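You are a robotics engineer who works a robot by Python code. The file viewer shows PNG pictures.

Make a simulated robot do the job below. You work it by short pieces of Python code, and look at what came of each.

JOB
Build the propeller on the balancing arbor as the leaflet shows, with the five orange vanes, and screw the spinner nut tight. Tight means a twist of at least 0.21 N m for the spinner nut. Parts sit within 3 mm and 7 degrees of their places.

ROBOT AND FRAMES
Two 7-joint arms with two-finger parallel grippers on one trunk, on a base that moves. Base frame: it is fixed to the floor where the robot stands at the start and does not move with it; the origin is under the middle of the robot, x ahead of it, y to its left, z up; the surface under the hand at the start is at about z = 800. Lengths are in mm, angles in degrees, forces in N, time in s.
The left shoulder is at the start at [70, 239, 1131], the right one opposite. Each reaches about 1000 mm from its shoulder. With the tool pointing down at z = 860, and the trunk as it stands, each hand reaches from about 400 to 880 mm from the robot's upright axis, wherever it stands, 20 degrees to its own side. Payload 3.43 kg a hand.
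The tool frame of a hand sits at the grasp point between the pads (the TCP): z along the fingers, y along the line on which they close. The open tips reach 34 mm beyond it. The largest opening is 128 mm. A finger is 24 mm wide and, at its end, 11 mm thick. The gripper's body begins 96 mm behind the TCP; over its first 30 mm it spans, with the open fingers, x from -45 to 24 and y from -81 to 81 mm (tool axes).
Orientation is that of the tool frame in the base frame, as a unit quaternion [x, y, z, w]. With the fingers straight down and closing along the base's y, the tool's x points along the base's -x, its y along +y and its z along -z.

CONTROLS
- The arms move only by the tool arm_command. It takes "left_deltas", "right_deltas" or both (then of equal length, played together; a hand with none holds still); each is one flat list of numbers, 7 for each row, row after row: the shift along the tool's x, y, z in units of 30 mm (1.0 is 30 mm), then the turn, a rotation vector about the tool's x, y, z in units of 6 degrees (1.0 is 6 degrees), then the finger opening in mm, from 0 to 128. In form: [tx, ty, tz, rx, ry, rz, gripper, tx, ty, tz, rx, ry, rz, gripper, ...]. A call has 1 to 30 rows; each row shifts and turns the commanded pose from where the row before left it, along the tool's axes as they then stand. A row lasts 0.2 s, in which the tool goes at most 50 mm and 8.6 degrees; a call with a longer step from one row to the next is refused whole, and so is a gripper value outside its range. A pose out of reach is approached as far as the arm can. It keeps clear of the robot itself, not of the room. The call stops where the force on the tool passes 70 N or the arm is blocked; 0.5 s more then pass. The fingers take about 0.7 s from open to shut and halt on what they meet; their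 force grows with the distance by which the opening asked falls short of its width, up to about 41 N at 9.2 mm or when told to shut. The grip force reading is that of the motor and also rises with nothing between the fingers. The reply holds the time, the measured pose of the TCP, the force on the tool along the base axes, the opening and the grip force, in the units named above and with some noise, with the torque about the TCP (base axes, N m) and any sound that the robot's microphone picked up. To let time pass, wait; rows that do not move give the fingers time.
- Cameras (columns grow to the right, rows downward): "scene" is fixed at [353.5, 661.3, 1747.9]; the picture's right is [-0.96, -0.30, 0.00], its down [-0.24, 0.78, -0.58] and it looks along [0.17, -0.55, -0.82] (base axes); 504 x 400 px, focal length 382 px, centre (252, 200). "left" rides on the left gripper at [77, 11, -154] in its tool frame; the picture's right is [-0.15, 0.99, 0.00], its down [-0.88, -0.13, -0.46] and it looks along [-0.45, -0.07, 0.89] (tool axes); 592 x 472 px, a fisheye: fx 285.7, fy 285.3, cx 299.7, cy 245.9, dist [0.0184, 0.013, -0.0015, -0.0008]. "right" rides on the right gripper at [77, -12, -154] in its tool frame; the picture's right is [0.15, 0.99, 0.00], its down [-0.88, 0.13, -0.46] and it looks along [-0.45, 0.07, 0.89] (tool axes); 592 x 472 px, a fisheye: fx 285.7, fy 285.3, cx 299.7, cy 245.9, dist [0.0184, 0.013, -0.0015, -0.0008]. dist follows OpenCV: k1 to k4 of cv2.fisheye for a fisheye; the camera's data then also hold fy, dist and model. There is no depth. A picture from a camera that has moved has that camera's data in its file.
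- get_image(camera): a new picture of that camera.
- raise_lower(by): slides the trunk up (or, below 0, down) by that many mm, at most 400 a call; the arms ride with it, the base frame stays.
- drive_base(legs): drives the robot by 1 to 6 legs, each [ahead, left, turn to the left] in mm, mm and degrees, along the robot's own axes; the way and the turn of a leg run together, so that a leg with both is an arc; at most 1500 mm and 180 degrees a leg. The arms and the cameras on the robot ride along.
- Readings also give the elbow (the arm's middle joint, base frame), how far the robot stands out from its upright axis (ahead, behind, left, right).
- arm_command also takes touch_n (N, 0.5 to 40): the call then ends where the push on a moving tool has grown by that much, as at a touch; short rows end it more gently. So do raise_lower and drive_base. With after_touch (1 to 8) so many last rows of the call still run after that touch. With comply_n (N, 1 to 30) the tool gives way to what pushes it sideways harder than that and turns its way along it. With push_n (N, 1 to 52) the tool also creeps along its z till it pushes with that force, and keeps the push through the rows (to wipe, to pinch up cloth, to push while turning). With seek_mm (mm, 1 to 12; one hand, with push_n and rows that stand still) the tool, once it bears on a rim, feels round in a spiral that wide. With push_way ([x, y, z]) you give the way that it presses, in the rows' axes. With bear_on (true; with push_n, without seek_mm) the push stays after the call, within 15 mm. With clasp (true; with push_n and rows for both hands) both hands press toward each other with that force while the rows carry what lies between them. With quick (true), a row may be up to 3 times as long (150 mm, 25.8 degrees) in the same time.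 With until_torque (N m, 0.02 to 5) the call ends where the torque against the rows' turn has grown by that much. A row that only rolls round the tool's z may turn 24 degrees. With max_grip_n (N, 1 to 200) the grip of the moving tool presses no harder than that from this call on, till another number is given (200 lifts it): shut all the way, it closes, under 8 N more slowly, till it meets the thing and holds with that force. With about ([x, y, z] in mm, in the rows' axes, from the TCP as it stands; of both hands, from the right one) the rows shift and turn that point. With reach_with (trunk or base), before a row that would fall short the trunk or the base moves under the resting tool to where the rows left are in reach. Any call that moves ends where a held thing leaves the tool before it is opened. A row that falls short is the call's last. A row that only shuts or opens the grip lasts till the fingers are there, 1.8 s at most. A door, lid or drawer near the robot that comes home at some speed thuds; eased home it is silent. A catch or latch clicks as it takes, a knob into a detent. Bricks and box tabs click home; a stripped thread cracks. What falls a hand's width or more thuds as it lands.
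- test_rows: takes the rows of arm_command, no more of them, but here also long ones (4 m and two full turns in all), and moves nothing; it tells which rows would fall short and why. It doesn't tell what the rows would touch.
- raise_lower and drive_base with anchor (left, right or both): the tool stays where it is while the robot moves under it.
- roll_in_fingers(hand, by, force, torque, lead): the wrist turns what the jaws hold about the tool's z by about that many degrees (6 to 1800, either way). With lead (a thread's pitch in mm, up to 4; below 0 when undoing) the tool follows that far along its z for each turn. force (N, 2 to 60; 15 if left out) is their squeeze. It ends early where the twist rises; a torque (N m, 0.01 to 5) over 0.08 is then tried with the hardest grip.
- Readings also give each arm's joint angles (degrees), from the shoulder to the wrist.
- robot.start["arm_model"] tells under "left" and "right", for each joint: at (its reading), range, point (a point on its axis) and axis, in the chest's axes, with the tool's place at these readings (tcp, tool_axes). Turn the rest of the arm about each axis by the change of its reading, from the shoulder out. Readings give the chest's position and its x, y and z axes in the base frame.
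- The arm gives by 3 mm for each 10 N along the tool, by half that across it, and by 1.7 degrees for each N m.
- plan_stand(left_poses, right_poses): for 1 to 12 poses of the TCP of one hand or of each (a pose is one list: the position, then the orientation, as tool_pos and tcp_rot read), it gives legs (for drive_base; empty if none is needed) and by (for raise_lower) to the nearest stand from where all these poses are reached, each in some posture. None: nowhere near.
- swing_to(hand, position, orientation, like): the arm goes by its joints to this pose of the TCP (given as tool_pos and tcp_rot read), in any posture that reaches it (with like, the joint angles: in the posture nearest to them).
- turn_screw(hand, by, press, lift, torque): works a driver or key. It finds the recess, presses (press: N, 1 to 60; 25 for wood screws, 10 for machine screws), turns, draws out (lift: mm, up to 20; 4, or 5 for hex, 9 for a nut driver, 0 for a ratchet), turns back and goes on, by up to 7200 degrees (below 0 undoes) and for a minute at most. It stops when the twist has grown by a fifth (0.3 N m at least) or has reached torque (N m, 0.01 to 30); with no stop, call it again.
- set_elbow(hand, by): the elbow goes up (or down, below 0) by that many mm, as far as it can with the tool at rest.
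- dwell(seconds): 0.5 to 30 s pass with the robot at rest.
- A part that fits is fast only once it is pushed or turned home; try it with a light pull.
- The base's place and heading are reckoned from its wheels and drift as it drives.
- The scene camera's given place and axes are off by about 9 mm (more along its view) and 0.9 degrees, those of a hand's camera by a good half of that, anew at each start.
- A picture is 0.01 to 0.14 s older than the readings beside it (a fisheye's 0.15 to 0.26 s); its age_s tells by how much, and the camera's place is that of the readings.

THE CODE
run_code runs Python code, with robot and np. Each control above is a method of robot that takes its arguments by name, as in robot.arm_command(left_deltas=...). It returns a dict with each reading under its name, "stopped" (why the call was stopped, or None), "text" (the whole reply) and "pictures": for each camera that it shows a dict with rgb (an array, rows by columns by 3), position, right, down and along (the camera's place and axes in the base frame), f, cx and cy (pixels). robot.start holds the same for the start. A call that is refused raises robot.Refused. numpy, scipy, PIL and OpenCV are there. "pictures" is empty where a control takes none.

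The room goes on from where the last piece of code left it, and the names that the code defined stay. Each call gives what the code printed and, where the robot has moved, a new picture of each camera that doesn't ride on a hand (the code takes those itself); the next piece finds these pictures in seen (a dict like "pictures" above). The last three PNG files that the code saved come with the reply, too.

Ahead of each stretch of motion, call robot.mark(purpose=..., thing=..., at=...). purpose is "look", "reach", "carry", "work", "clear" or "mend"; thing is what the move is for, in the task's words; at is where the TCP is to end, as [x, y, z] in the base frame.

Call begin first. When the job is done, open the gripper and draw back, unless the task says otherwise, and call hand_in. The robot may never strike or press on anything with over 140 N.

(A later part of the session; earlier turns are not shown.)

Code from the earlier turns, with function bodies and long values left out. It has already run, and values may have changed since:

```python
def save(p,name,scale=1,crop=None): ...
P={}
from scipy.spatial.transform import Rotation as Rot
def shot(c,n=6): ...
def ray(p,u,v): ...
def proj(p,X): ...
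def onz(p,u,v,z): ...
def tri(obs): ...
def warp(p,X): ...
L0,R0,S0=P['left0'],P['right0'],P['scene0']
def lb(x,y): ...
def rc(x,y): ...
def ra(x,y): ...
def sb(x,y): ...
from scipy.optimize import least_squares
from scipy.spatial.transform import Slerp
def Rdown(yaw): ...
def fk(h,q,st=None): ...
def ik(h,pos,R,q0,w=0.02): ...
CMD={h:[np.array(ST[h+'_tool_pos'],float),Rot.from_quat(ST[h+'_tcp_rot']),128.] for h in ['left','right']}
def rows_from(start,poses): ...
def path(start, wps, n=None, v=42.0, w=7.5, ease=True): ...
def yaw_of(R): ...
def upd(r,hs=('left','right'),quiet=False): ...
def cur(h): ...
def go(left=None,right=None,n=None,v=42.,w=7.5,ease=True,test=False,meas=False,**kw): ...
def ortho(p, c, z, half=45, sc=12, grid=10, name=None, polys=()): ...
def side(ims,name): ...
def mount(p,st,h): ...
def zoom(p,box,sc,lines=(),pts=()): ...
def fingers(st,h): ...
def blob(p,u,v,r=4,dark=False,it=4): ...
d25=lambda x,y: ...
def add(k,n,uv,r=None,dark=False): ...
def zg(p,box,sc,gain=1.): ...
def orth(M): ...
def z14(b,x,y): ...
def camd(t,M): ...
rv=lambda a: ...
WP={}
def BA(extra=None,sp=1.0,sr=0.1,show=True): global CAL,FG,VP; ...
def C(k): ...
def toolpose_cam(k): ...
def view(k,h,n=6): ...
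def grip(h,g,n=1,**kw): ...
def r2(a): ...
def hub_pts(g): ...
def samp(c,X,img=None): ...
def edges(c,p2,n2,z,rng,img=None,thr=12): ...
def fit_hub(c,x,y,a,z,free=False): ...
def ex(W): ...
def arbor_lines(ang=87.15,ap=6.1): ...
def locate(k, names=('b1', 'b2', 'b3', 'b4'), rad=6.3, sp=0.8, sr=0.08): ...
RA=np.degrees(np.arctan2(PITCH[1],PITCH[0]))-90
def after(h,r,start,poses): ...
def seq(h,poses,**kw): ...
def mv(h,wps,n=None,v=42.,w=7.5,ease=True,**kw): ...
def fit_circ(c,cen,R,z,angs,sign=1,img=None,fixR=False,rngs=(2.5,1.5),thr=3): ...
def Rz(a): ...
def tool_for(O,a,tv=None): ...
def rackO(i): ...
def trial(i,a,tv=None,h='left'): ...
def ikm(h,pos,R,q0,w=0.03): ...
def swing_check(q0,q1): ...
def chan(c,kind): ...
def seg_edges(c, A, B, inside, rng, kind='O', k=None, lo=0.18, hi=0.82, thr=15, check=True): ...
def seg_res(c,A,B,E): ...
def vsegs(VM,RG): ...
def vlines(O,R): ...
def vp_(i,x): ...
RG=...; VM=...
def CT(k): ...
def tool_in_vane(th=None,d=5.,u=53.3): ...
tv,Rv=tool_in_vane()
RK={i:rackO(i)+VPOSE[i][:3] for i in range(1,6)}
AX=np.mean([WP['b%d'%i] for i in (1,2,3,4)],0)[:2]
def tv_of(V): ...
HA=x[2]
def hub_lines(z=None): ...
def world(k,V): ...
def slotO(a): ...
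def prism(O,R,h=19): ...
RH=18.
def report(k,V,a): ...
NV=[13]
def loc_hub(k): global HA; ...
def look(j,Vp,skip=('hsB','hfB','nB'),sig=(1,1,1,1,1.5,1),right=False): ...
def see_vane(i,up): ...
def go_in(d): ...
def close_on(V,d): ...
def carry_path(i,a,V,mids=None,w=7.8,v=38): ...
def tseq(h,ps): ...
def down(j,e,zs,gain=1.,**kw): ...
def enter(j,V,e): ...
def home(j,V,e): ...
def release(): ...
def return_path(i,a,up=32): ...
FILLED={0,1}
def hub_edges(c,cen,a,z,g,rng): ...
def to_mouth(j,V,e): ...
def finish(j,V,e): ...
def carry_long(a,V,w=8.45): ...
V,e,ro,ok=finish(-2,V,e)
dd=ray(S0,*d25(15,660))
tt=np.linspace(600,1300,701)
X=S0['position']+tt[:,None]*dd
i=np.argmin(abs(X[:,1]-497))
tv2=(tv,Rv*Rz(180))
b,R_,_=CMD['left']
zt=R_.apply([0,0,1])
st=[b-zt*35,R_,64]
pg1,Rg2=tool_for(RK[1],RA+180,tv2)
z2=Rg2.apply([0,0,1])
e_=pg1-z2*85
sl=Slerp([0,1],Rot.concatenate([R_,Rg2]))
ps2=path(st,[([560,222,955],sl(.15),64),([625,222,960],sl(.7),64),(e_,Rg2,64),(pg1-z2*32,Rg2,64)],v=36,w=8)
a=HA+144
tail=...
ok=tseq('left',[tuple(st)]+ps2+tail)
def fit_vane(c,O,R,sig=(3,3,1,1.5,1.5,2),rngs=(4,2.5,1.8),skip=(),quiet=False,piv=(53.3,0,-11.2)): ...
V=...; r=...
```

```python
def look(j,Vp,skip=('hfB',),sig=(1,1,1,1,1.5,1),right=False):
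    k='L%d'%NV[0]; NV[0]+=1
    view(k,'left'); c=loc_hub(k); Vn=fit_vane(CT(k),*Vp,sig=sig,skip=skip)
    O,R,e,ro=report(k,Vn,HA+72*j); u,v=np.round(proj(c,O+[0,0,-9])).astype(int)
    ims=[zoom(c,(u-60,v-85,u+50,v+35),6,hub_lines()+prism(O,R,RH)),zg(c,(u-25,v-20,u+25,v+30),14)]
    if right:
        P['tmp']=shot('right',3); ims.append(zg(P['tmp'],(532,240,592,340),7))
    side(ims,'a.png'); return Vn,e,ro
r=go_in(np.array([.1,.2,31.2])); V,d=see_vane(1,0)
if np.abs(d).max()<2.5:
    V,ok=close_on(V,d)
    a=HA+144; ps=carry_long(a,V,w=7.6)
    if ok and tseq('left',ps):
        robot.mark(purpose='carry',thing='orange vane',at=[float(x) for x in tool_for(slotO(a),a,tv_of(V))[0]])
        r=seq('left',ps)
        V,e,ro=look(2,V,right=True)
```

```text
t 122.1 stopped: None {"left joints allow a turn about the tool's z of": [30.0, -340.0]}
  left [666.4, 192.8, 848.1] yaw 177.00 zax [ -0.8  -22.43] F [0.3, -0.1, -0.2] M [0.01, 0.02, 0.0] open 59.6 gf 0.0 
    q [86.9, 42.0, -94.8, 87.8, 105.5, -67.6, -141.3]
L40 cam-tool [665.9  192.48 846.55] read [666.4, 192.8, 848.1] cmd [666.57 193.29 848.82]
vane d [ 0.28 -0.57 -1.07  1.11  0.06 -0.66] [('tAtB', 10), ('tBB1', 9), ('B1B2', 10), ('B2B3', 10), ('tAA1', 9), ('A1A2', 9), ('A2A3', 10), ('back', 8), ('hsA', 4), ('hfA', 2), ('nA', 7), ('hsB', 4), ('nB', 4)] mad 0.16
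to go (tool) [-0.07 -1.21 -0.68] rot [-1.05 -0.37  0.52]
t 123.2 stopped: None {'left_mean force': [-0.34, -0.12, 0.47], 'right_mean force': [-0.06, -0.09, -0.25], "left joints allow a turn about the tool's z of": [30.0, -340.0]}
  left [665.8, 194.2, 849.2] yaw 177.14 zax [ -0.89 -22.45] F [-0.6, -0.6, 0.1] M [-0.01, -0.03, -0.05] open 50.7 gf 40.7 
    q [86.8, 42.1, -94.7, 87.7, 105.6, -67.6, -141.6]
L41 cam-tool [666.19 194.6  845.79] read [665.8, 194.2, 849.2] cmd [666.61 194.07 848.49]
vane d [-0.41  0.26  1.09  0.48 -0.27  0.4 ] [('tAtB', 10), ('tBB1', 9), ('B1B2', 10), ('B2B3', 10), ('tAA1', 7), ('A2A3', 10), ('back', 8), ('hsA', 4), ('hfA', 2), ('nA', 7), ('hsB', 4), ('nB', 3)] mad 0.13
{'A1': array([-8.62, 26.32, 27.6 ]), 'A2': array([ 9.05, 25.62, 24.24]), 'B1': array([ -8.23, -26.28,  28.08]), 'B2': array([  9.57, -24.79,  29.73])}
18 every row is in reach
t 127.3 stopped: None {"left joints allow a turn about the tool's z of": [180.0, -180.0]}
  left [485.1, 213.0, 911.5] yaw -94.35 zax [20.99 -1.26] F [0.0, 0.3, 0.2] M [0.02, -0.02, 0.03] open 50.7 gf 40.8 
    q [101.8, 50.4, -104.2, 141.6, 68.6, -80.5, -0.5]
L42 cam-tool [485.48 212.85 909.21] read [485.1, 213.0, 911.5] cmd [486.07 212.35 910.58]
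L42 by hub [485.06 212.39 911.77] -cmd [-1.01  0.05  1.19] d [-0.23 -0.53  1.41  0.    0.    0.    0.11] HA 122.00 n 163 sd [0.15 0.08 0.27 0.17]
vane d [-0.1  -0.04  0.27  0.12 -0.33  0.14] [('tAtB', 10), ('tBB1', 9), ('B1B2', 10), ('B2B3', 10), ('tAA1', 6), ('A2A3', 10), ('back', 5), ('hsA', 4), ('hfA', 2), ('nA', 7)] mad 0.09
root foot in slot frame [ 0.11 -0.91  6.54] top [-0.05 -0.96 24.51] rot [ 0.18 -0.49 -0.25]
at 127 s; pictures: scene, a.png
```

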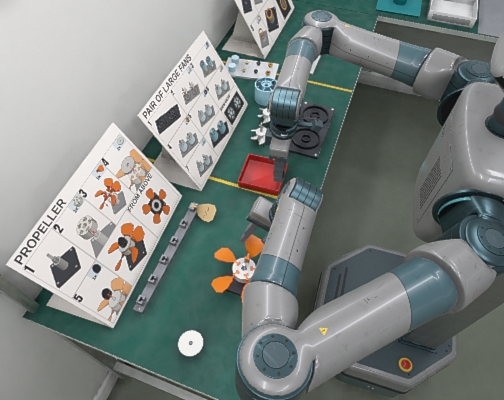

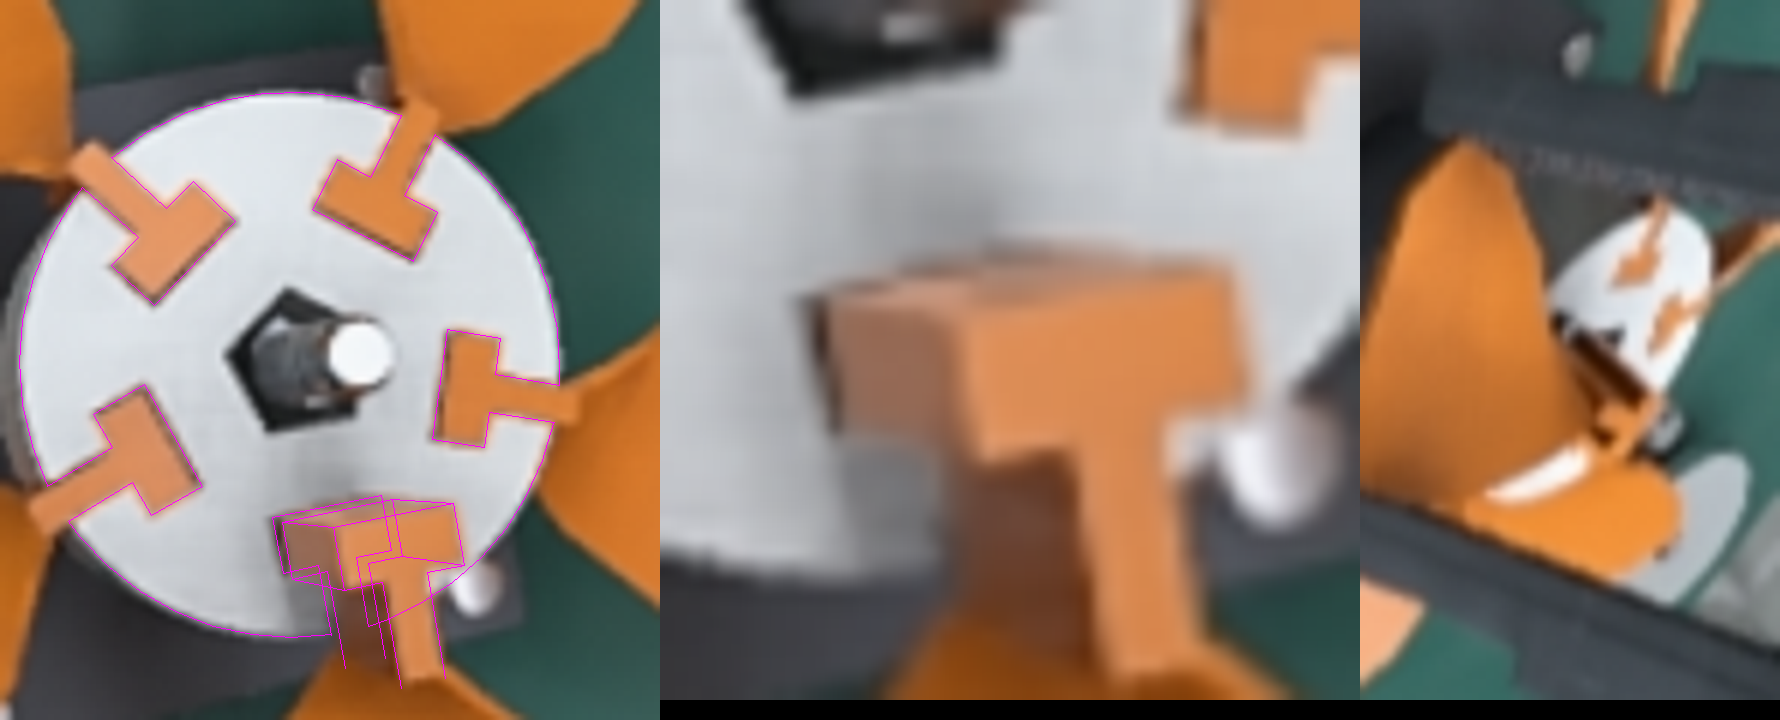

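```python
AIM=np.array([0.,.05])
V,e,ro,ok=finish(2,V,e); print(ok)
```

```text
t 128.4 stopped: None {"left joints allow a turn about the tool's z of": [180.0, -180.0]}
  left [486.7, 212.5, 905.9] yaw -94.35 zax [20.99 -1.26] F [0.7, -0.9, -0.4] M [0.0, -0.02, -0.01] open 50.7 gf 40.7 
    q [101.1, 50.4, -104.5, 141.3, 67.8, -80.2, -0.6]
L43 cam-tool [487.02 212.75 904.28] read [486.7, 212.5, 905.9] cmd [486.8  212.38 905.54]
L43 by hub [486.15 212.22 905.83] -cmd [-0.64 -0.16  0.29] d [-0.7  -0.4   0.74 -0.01  0.01  0.01  0.14] HA 122.14 n 166 sd [0.15 0.07 0.26 0.18]
vane d [ 0.   -0.01  0.02  0.04  0.15  0.03] [('tAtB', 10), ('tBB1', 9), ('B1B2', 10), ('B2B3', 10), ('tAA1', 6), ('A2A3', 10), ('back', 8), ('hsA', 4), ('hfA', 2), ('nA', 7)] mad 0.10
root foot in slot frame [0.16 0.06 0.77] top [ 0.07  0.03 18.75] rot [ 0.15 -0.3  -0.34]
t 129.6 stopped: None {"left joints allow a turn about the tool's z of": [180.0, -180.0]}
  left [486.0, 212.7, 902.3] yaw -94.35 zax [20.99 -1.26] F [0.4, -0.7, -0.3] M [-0.02, 0.01, 0.0] open 50.7 gf 41.3 
    q [100.5, 50.4, -104.8, 141.5, 67.0, -80.2, -0.3]
L44 cam-tool [485.53 213.47 900.35] read [486.0, 212.7, 902.3] cmd [486.8  212.51 901.27]
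L44 by hub [485.37 212.3  902.22] -cmd [-1.42 -0.2   0.94] d [-0.39 -0.78  0.89 -0.    0.    0.   -0.36] HA 121.78 n 165 sd [0.15 0.07 0.25 0.17]
vane d [ 0.    0.01 -0.01  0.08 -0.04 -0.02] [('tAtB', 10), ('tBB1', 9), ('B1B2', 10), ('B2B3', 10), ('tAA1', 6), ('A2A3', 10), ('back', 8), ('hsA', 4), ('hfA', 2), ('nA', 7)] mad 0.11
root foot in slot frame [ 0.16 -0.47 -2.89] top [ 0.05 -0.55 15.09] rot [ 0.27 -0.35 -0.1 ]
t 131.1 stopped: None {"left joints allow a turn about the tool's z of": [190.0, -180.0]}
  left [486.9, 212.3, 885.4] yaw -94.47 zax [20.98 -1.12] F [1.3, -1.4, 2.4] M [0.03, -0.04, -0.06] open 50.7 gf 40.6 
    q [98.4, 50.2, -105.7, 141.1, 64.1, -79.8, 0.0]
L45 cam-tool [487.91 212.16 884.71] read [486.9, 212.3, 885.4] cmd [487.06 212.57 885.47]
L45 by hub [486.4  212.76 885.78] -cmd [-0.66  0.19  0.31] d [-1.    0.53  0.73 -0.1  -0.    0.01  0.95] HA 122.73 n 166 sd [0.14 0.06 0.3  0.17]
vane d [ 0.28  0.09 -0.46 -0.62  0.72  0.01] [('tAtB', 10), ('tBB1', 9), ('B1B2', 10), ('B2B3', 10), ('tAA1', 6), ('A2A3', 10), ('back', 2), ('hsA', 4), ('hfA', 2), ('nA', 7), ('hsB', 4), ('nB', 3)] mad 0.16
root foot in slot frame [ -0.18   0.32 -19.1 ] top [-0.05  0.45 -1.08] rot [-0.24  0.41 -1.06]
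True
at 131 s; pictures: scene, a.png
```

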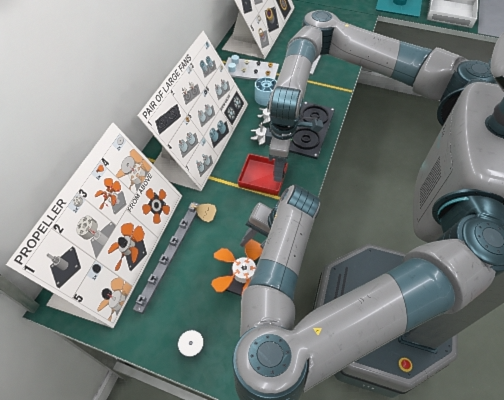

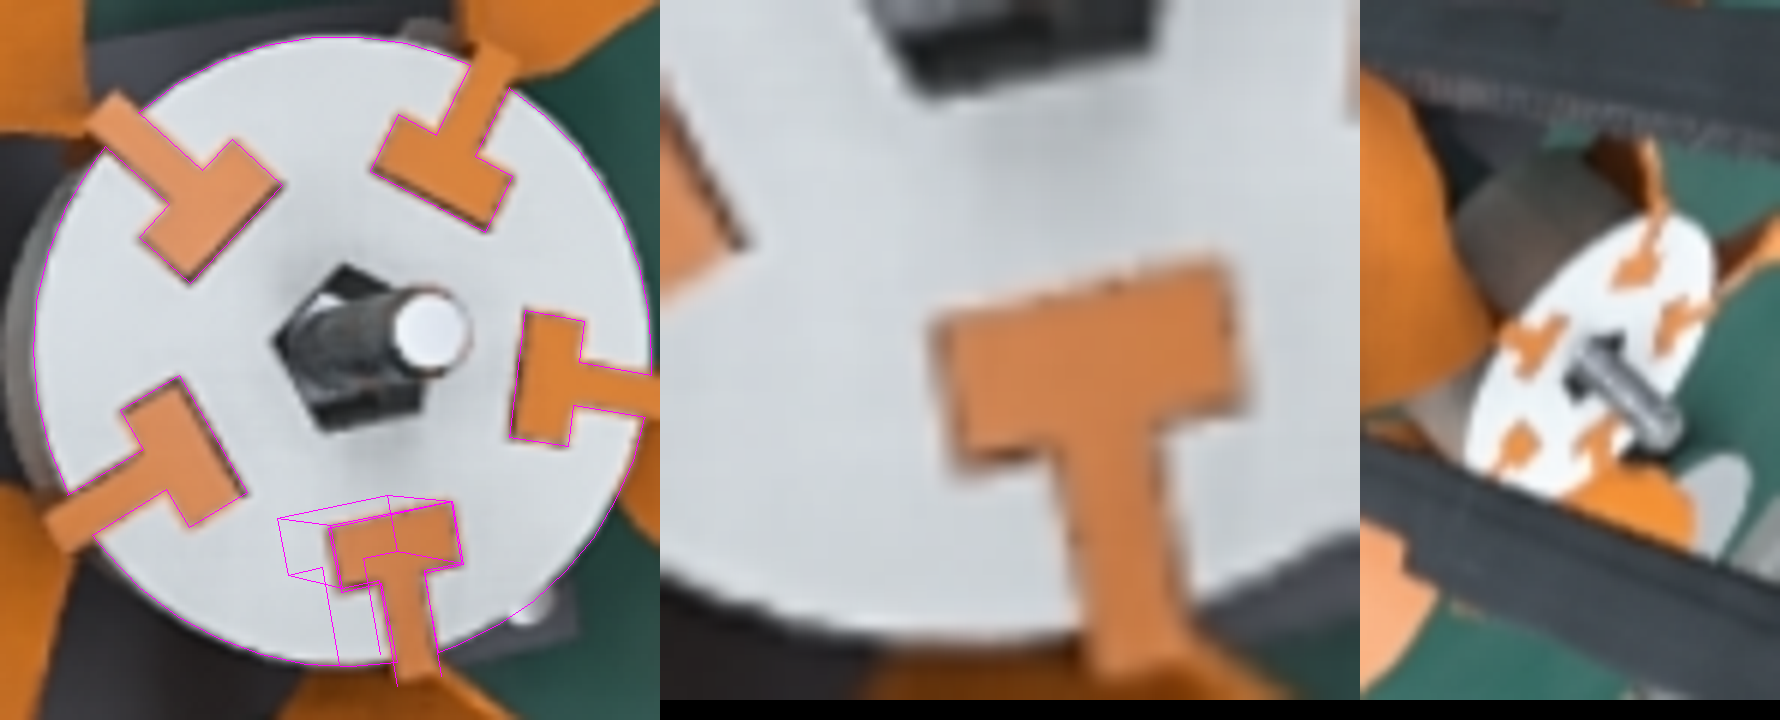

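```python
FILLED.add(2)
for z in (815,819):
    for k in ['left0','L3','L7','L8']:
        print(z,k,end=' '); fit_circ(C(k),(571.3,476.5),29.5,z,np.arange(0,360,6),1,rngs=(3,2))
    print(z,'R13',end=' '); fit_circ(C('R13'),(571.3,476.5),29.5,z,np.arange(0,360,6),1,rngs=(8,5))
side([ortho(C('L8'),(571,476),817,half=36,sc=8),ortho(C('L3'),(571,476),817,half=36,sc=8),zg(P['R13'],(557,298,592,338),14,1.1)],'a.png')
side([zg(P['L39'],(0,150,200,330),4),zg(P['L28'],(0,0,592,472),2)],'b.png')
```

```text
815 left0 circle [572.81 477.96  29.62] n 60 mad 0.21
815 L3 circle [571.25 477.51  29.51] n 60 mad 0.12
815 L7 circle [570.78 476.13  29.49] n 60 mad 0.10
815 L8 circle [570.3  476.38  29.5 ] n 58 mad 0.07
815 R13 circle [574.72 485.07  29.91] n 60 mad 0.28
819 left0 circle [571.21 477.23  29.39] n 60 mad 0.21
819 L3 circle [571.26 477.33  29.11] n 60 mad 0.12
819 L7 circle [571.41 477.26  29.07] n 60 mad 0.10
819 L8 circle [571.21 477.19  28.84] n 58 mad 0.07
819 R13 circle [572.14 476.19  29.45] n 60 mad 0.34
at 131 s; pictures: a.png, b.png
```

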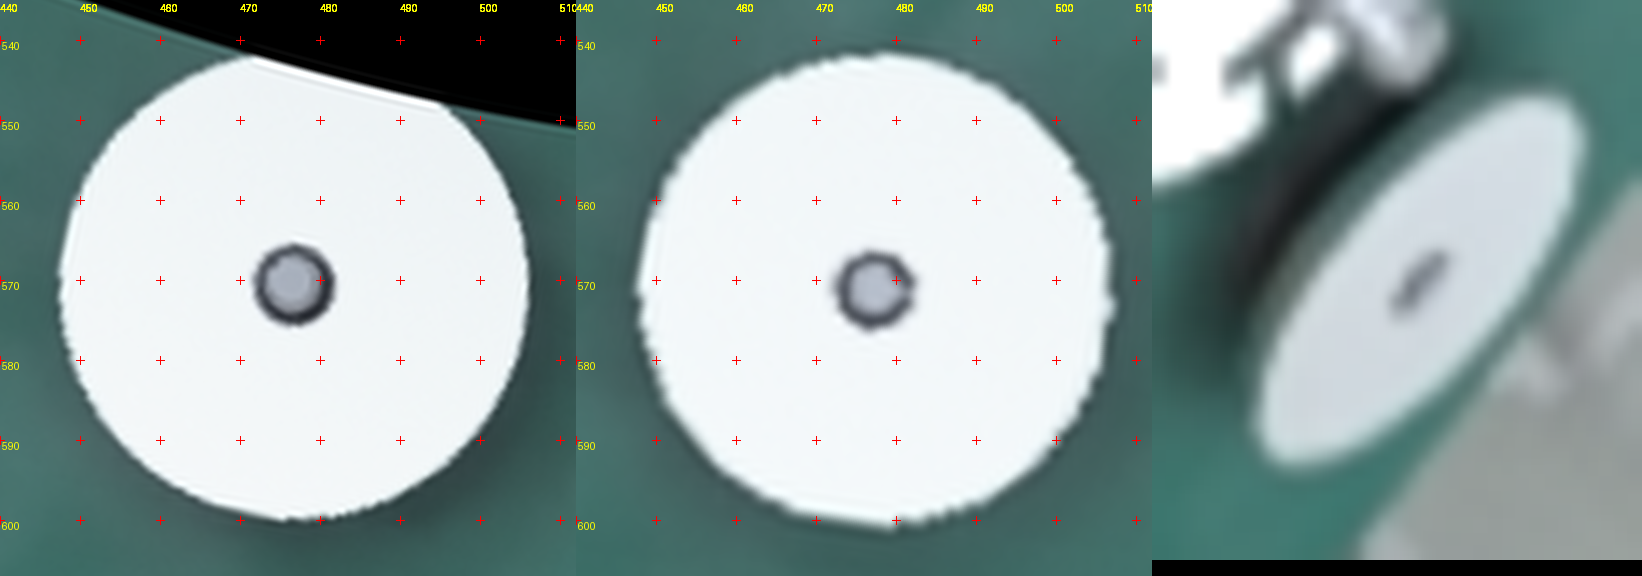

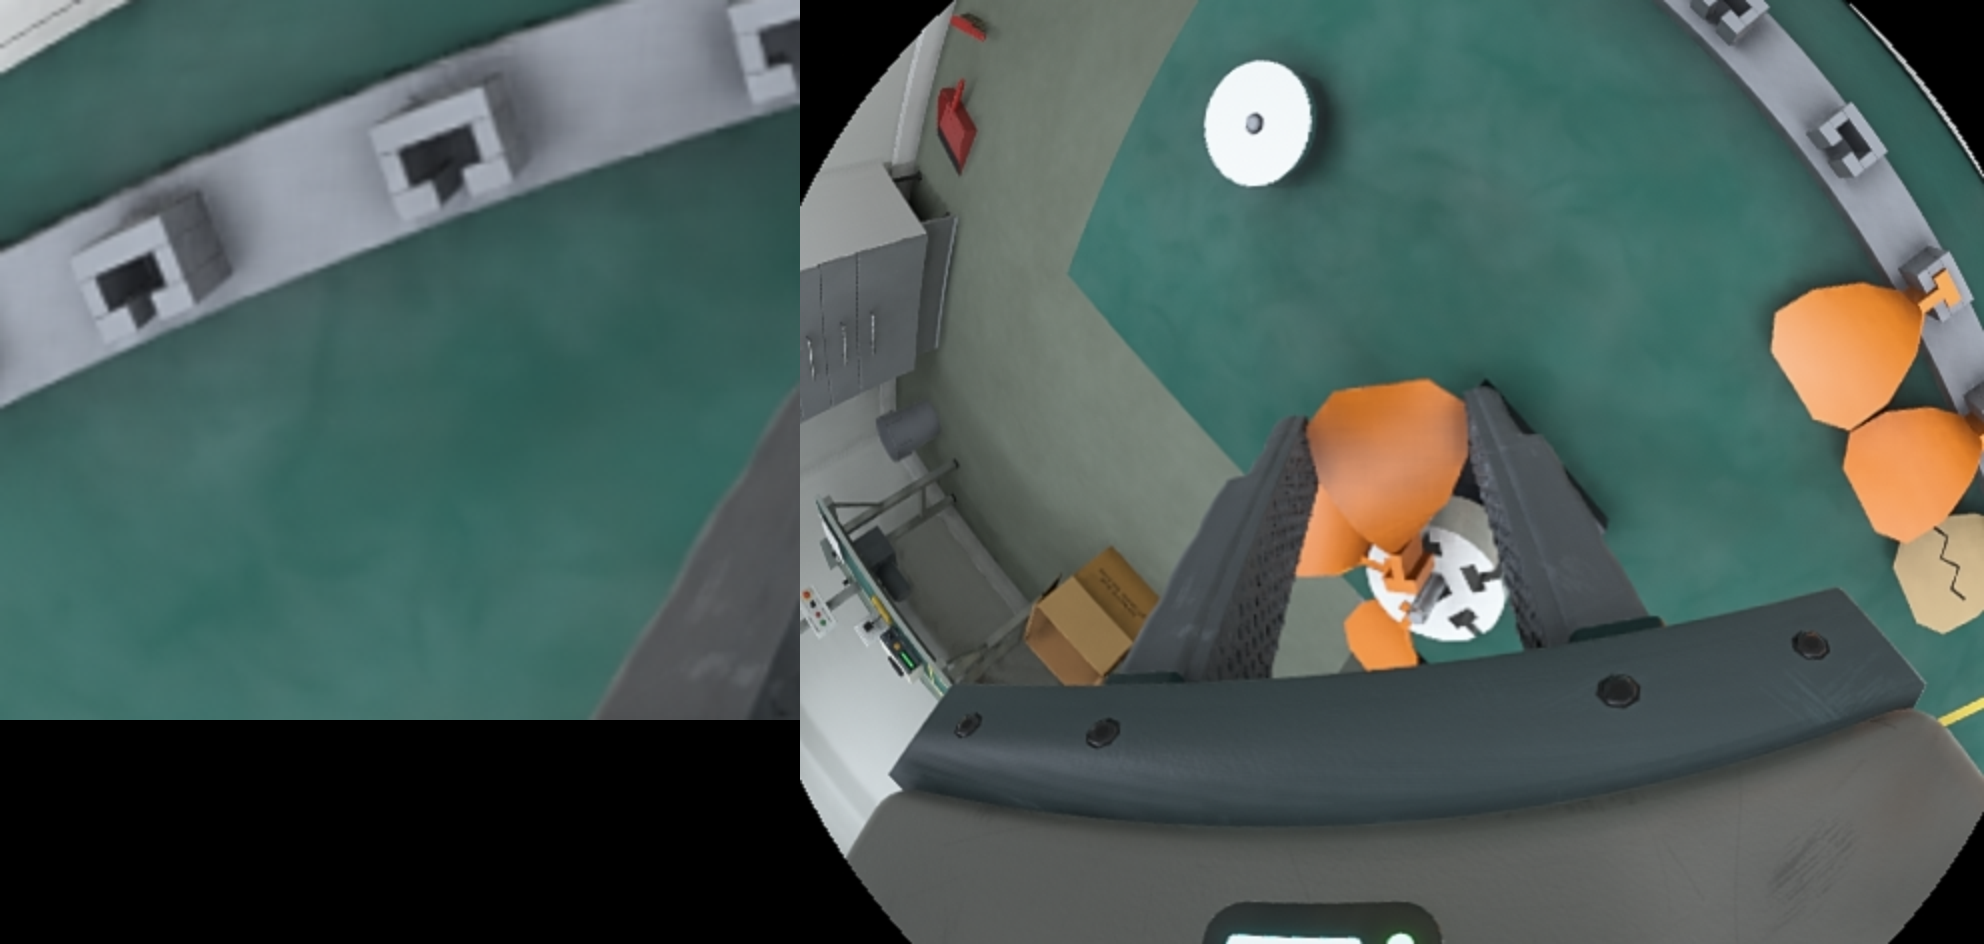

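```python
r=release()
Rd=Rdown(-83.5); R_=CMD['left'][1]; sl=Slerp([0,1],Rot.concatenate([R_,Rd])); DC=np.array([571.3,477.2])
ps=path(CMD['left'],[([480,240,968],sl(.25),70),([545,420,955],sl(.85),76),([571.8,476,895],Rd,76),([572.0,477.3,866],Rd,74)],v=40)
if not r['stopped'] and tseq('left',ps):
    robot.mark(purpose='reach',thing='cover disc',at=[571.3,477.2,848])
    r=seq('left',ps)
    view('Ld1','left'); c=C('Ld1'); t=toolpose_cam('Ld1')[0]
    x=fit_circ(c,DC,29,819,np.arange(0,360,6),1,rngs=(3,2),thr=25); print(t,x[:2]-t[:2])
    save(P['Ld1'],'a.png',2.5)
```

```text
t 132.5 stopped: None {"left joints allow a turn about the tool's z of": [180.0, -180.0]}
  left [474.7, 213.7, 917.8] yaw -93.86 zax [21.07 -1.1 ] F [0.3, -0.6, 0.3] M [-0.01, -0.03, 0.02] open 63.7 gf 0.1 
    q [101.9, 50.9, -103.1, 143.4, 69.4, -81.8, 0.8]
12 every row is in reach
t 135.6 stopped: None {"left joints allow a turn about the tool's z of": [120.0, -220.0]}
  left [572.1, 476.6, 866.6] yaw -83.76 zax [0.16 0.01] F [0.1, -1.4, -0.2] M [0.0, 0.01, -0.01] open 74.6 gf 0.1 
    q [99.2, 66.9, -106.3, 98.9, 92.1, -81.4, -52.4]
Ld1 cam-tool [572.34 477.73 863.73] read [572.1, 476.6, 866.6] cmd [572.  477.3 866. ]
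circle [571.33 478.32  28.82] n 60 mad 0.10
[572.22 477.17 865.16] [-0.9   1.15]
at 136 s; pictures: scene, a.png
```

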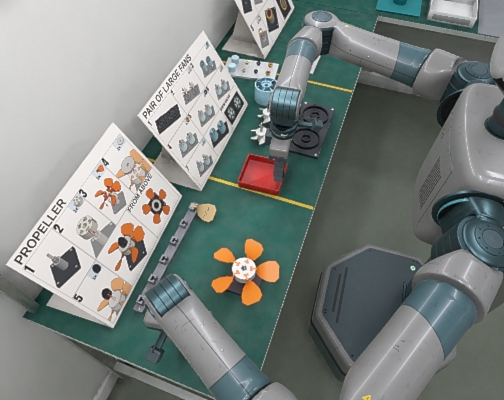

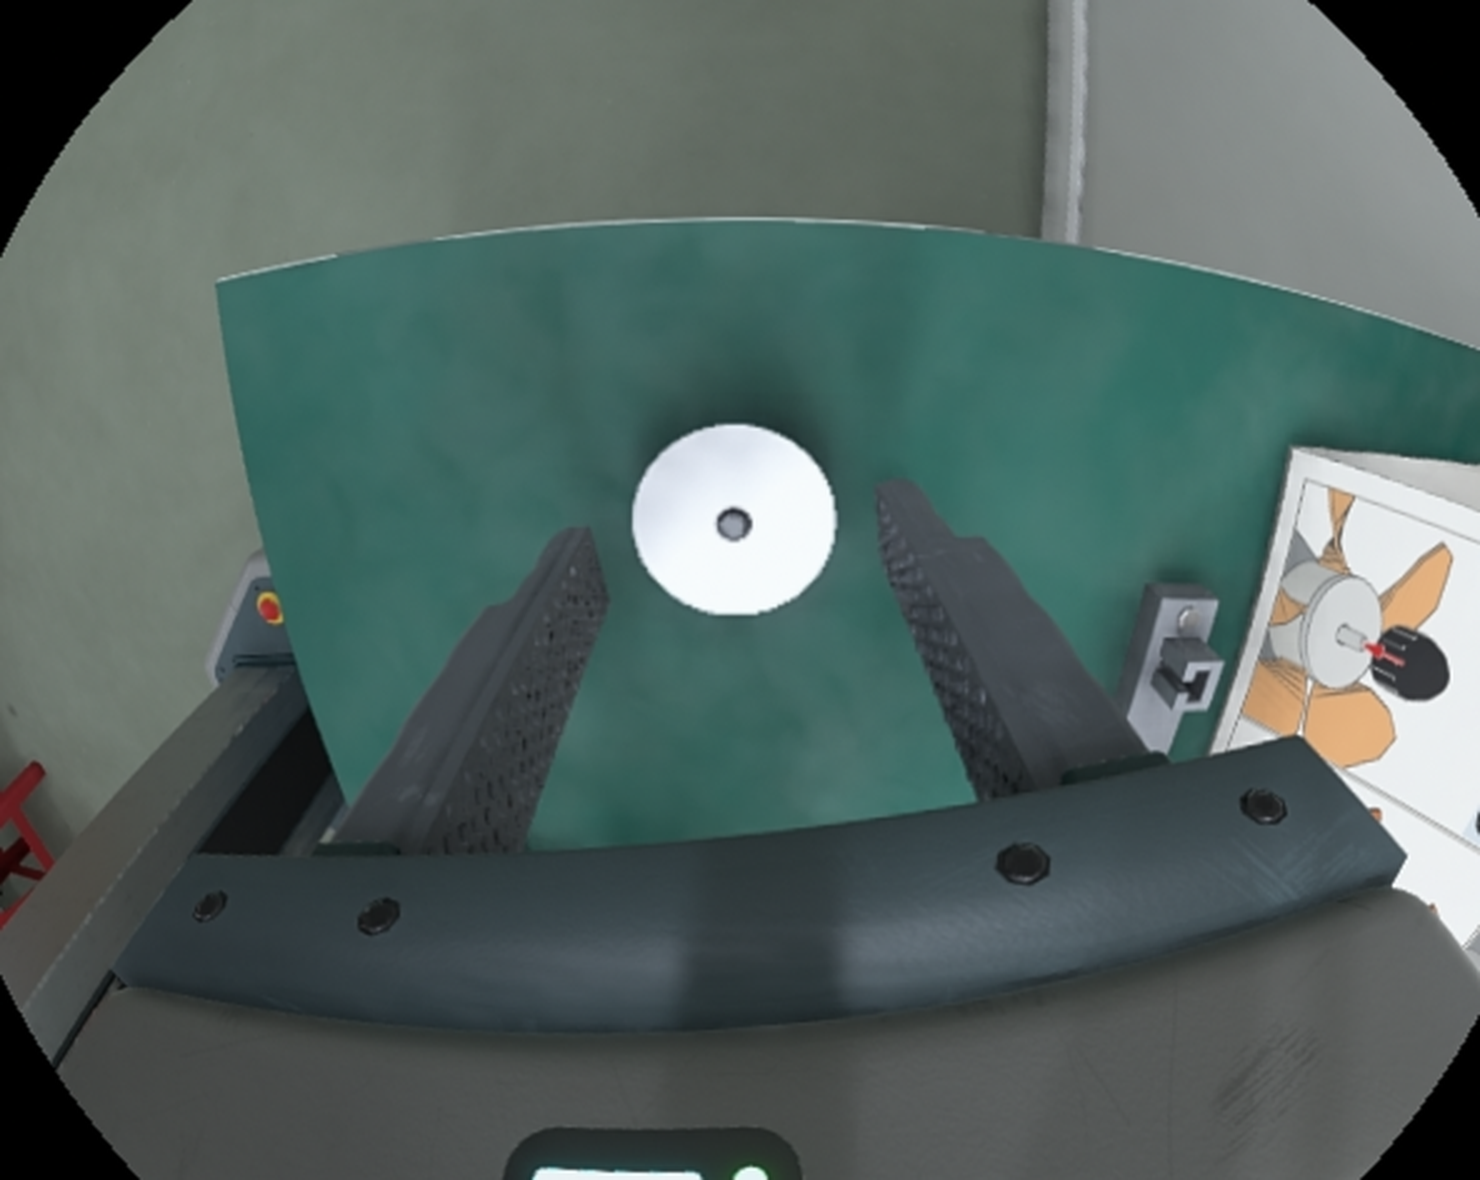

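```python
b=CMD['left'][0]+[-.8,.7,0]
r=seq('left',[(b+[0,0,-10],Rd,72),(b+[0,0,-16],Rd,70),(b+[0,0,-18.3],Rd,68)])
def see_disc(k,z=28.5):
    c=CT(k); x=fit_circ(c,(0,0),28.9,z,np.r_[np.arange(-66,67,6),np.arange(114,247,6)],1,rngs=(3.5,2),thr=25)
    s=28.88/x[2]; X=c['position']+(np.r_[x[:2],z]-c['position'])*s; print('disc top centre in tool',X); return X
view('Ld2','left'); X=see_disc('Ld2')
if abs(X[0])<2.5 and abs(X[1])<2 and 26<X[2]<29.8:
    grip('left',44,2)
    view('Ld3','left'); X=see_disc('Ld3'); zg(P['Ld3'],(220,160,380,300),6).save('a.png')
```

```text
t 136.5 stopped: None {"left joints allow a turn about the tool's z of": [120.0, -220.0]}
  left [571.2, 478.3, 847.7] yaw -83.76 zax [ 0.01 -0.16] F [-0.1, -0.1, 0.5] M [-0.02, 0.02, 0.02] open 67.6 gf 0.0 
    q [98.9, 66.7, -108.9, 98.8, 91.7, -78.6, -52.4]
Ld2 cam-tool [570.5  478.41 847.21] read [571.2, 478.3, 847.7] cmd [571.2 478.  847.7]
circle [ 0.91  0.54 28.83] n 46 mad 0.07
disc top centre in tool [ 0.8   0.52 28.79]
t 137.5 stopped: None {'left_mean force': [-0.04, 0.05, -0.14], 'right_mean force': [0.18, 0.05, -0.25], "left joints allow a turn about the tool's z of": [120.0, -220.0]}
  left [571.5, 478.2, 848.1] yaw -83.84 zax [ 0.01 -0.16] F [-0.9, -0.5, -0.2] M [0.0, 0.0, -0.03] open 55.9 gf 40.9 
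    q [98.9, 66.6, -108.8, 98.7, 91.8, -78.7, -52.5]
Ld3 cam-tool [570.85 478.22 847.6 ] read [571.5, 478.2, 848.1] cmd [571.2 478.  847.7]
circle [ 0.21  0.07 29.11] n 46 mad 0.10
disc top centre in tool [ 0.74  0.17 27.17]
at 138 s; pictures: scene, a.png
```

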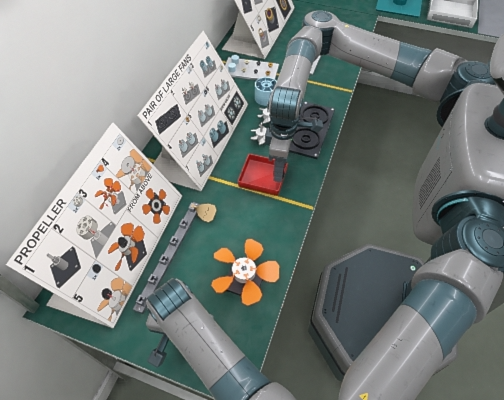

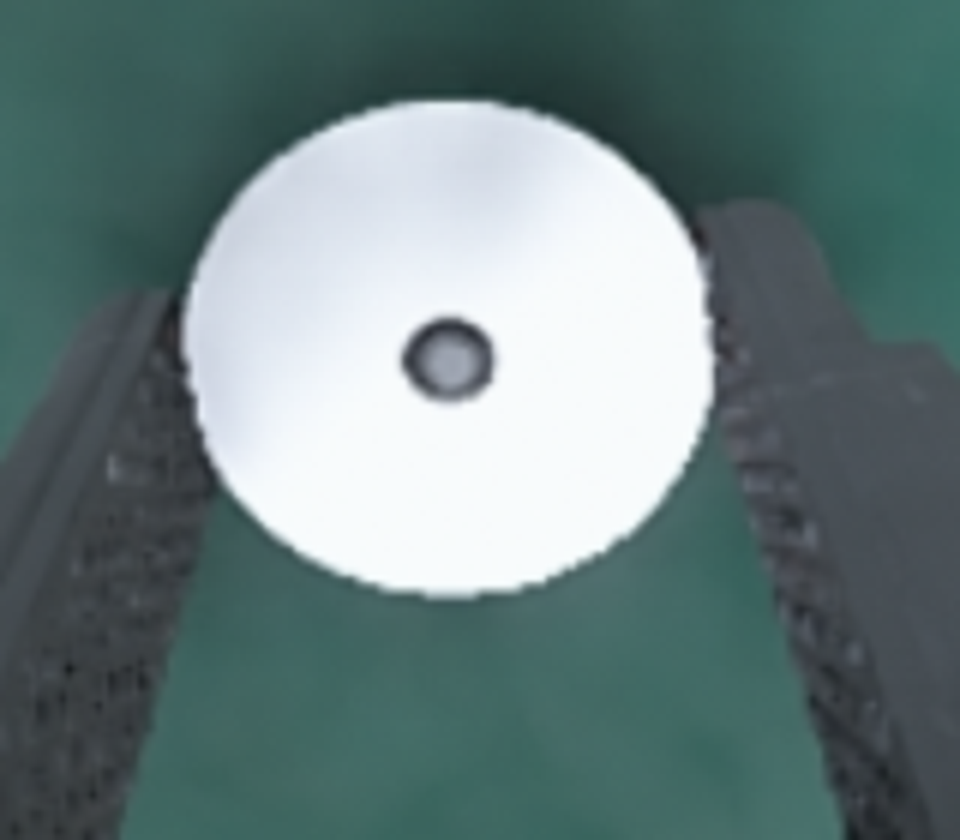

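```python
b=CMD['left'][0]; T=np.r_[AX,0]-Rd.apply([X[0],X[1],0])+[.3,.3,0]
ps=[(b+[0,0,4],Rd,44),(b+[0,0,14],Rd,44)]; ps+=path(ps[-1],[(b+[-8,-25,75],Rd,44),(T+[12,40,958],Rd,44),(T+[0,0,948],Rd,44)],v=36,ease=False)+[(T+[0,0,937],Rd,44),(T+[0,0,931],Rd,44),(T+[0,0,929],Rd,44)]
if tseq('left',ps):
    robot.mark(purpose='carry',thing='cover disc',at=[float(T[0]),float(T[1]),906])
    r=seq('left',ps)
    view('Ld4','left'); c=locate('Ld4'); X=see_disc('Ld4'); t,R=VP['Ld4']; print('disc world',t+R@X,AX)
    P['tmp']=shot('right',3)
    side([zoom(c,(190,110,410,330),4,pts=[np.r_[AX,893.6]]),zoom(c,(280,205,310,235),20,pts=[np.r_[AX,893.6]]),zg(P['tmp'],(532,240,592,340),7)],'a.png')
```

```text
13 every row is in reach
t 140.5 stopped: None {"left joints allow a turn about the tool's z of": [150.0, -190.0]}
  left [502.5, 280.6, 928.2] yaw -83.84 zax [ 0.01 -0.16] F [-0.6, 0.1, -1.2] M [0.02, 0.0, -0.01] open 55.9 gf 41.4 
    q [105.2, 55.4, -103.6, 122.9, 96.5, -84.4, -17.6]
Ld4 cam-tool [501.55 281.8  927.26] read [502.5, 280.6, 928.2] cmd [501.68 280.16 929.  ]
no bolts
circle [ 0.18  0.06 29.07] n 46 mad 0.08
disc top centre in tool [ 0.64  0.15 27.36]
disc world [502.1  281.77 900.37] [501.46 280.62]
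at 141 s; pictures: scene, a.png
```

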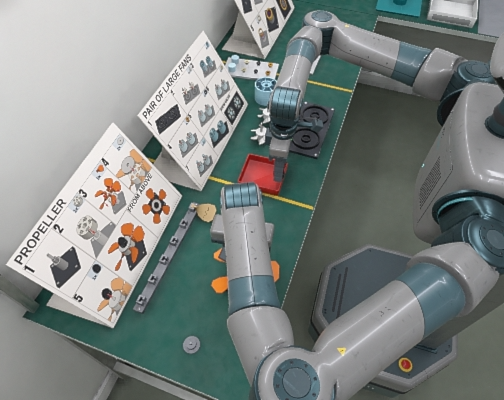

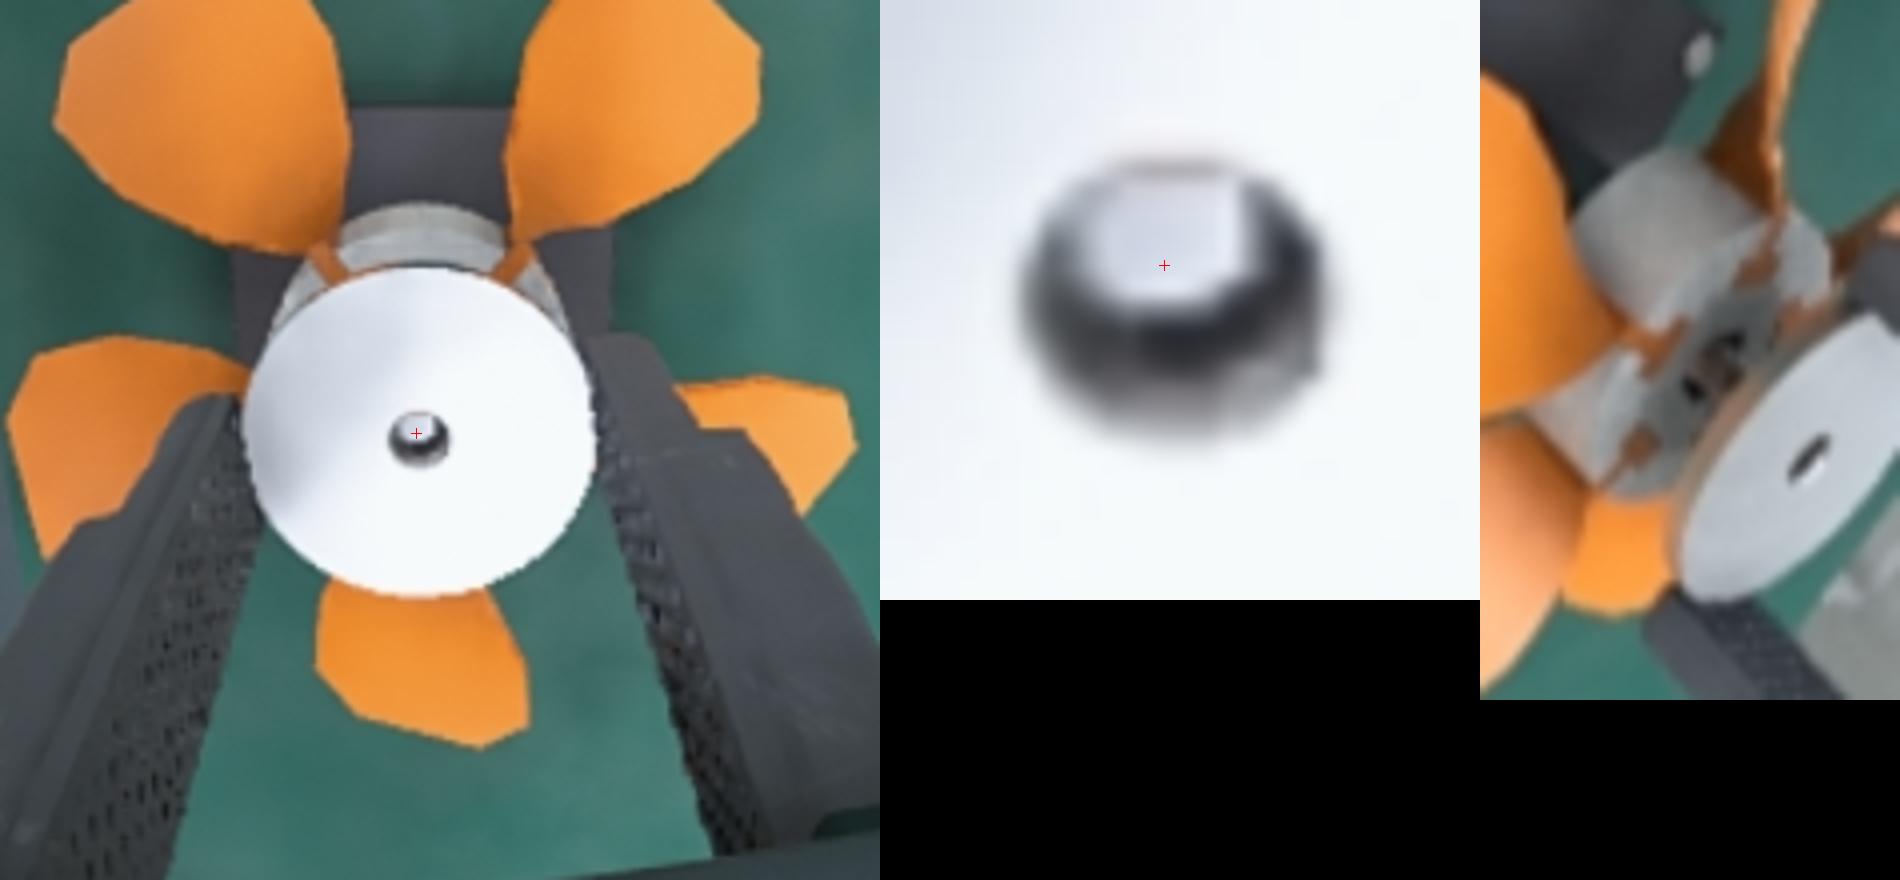

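```python
b=CMD['left'][0]+[-.5,-.2,0]
r=seq('left',[(b+[0,0,-z],Rd,44) for z in (1.5,3,5,7.5,11,15,18.5,20.5,21.7,22.5)],touch_n=3)
view('Ld5','left'); c=locate('Ld5'); X=see_disc('Ld5'); t,R=VP['Ld5']; print('disc world',t+R@X,AX)
P['tmp']=shot('right',3)
side([zoom(c,(190,110,410,330),4,pts=[np.r_[AX,893.6]]),zg(P['tmp'],(532,240,592,340),8)],'a.png')
```

```text
t 142.7 stopped: None {"left joints allow a turn about the tool's z of": [150.0, -190.0]}
  left [501.7, 280.2, 908.5] yaw -83.84 zax [ 0.26 -0.23] F [0.2, 0.8, 1.7] M [0.03, -0.09, 0.02] open 55.9 gf 41.1 
    q [103.1, 55.6, -104.2, 123.4, 93.9, -82.9, -17.1]
Ld5 cam-tool [500.75 282.98 906.26] read [501.7, 280.2, 908.5] cmd [501.18 279.96 906.5 ]
no bolts
circle [ 0.17  0.09 29.06] n 46 mad 0.09
disc top centre in tool [ 0.61  0.18 27.41]
disc world [501.47 282.13 879.97] [501.46 280.62]
at 143 s; pictures: scene, a.png
```

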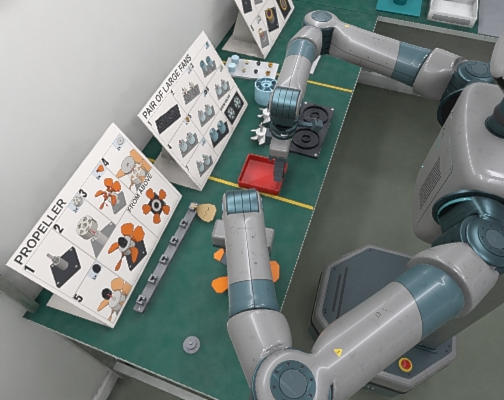

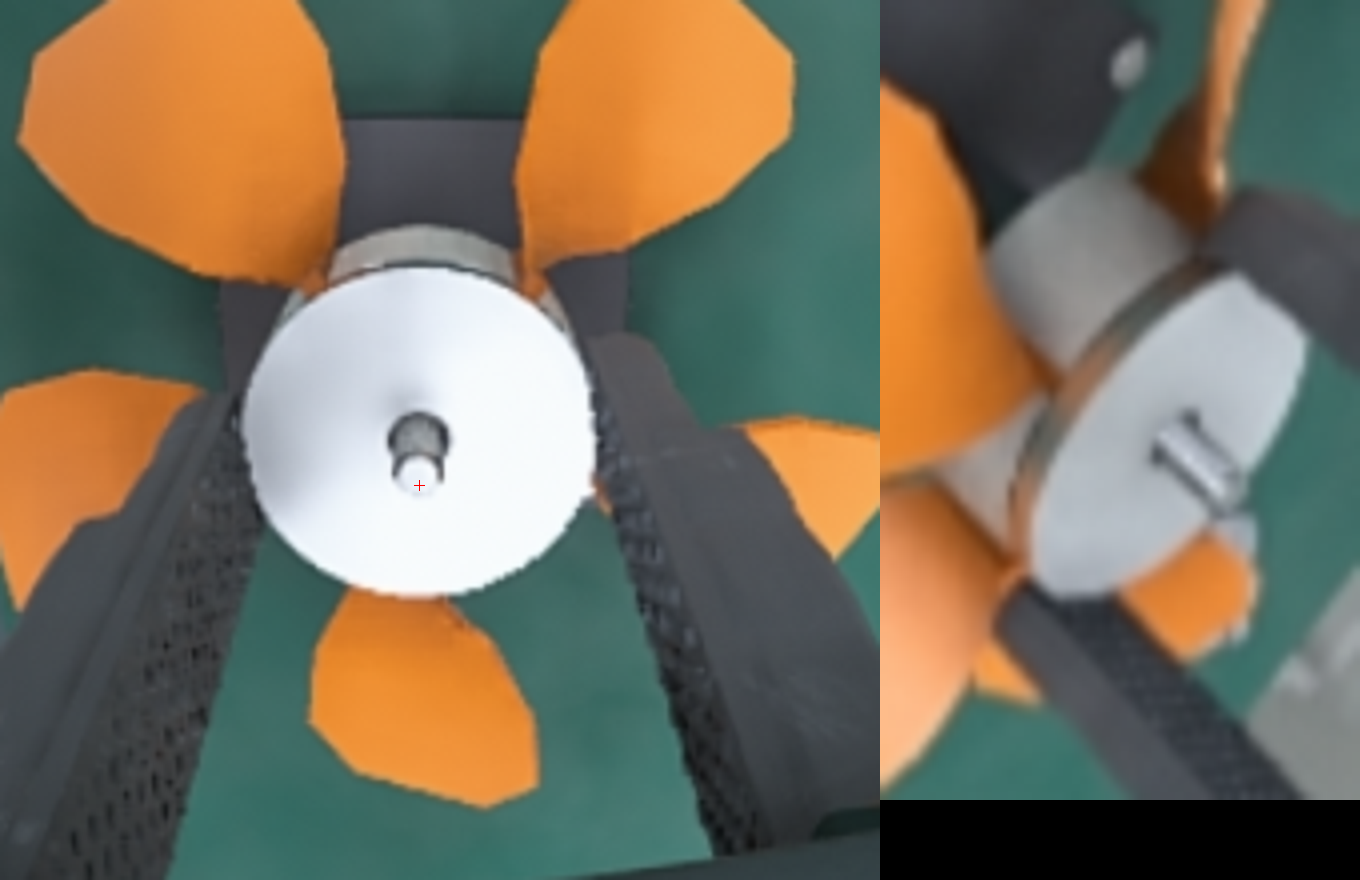

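```python
ct,cM=CAL['left']; pos=np.array([560,520,935.]); Rl=Rdown(-25); c=camd(pos+Rl.apply(ct),Rl.as_matrix()@cM); print(proj(c,np.array([[*AX,875],[*AX,915],WP['b2'],WP['b3']])))
b=CMD['left'][0]
ps=[(b+[0,0,1],Rd,64),(b+[0,0,2],Rd,66),(b+[0,0,14],Rd,68)]; ps+=path(ps[-1],[(b+[3,15,55],Rdown(-80),70),(pos+[-10,-50,25],Rdown(-35),70),(pos,Rl,70)],v=42,w=8)
if tseq('left',ps):
    robot.mark(purpose='clear',thing='cover disc',at=[560,520,935])
    r=seq('left',ps)
    view('Ld6','left'); c=locate('Ld6'); P['tmp']=shot('right',3); save(P['Ld6'],'a.png',2.5)
    u,v=proj(c,np.r_[AX,875]).astype(int)
    side([zg(c,(max(u-50,0),v-50,u+60,v+50),8),zg(P['tmp'],(532,240,592,340),8)],'b.png')
```

```text
[[ 82.92 286.64]
 [ 61.95 309.24]
 [108.2  220.23]
 [146.9  267.72]]
14 every row is in reach
t 146.0 stopped: None {"left joints allow a turn about the tool's z of": [170.0, -170.0]}
  left [557.8, 521.8, 934.2] yaw -24.96 zax [-0.07 -0.34] F [0.3, 0.2, -0.2] M [0.0, -0.02, 0.0] open 70.2 gf 0.1 
    q [107.4, 70.8, -106.6, 96.5, 95.7, -89.0, -0.1]
Ld6 cam-tool [559.1  522.56 933.3 ] read [557.8, 521.8, 934.2] cmd [560. 520. 935.]
Ld6 ['b3', 'b4'] tool [557.78 521.21 934.78] d [-0.67 -0.97  1.03 -0.06  0.02 -0.08] res [ 0.2  0.3 -0.3 -0.2]
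at 146 s; pictures: scene, a.png, b.png
```

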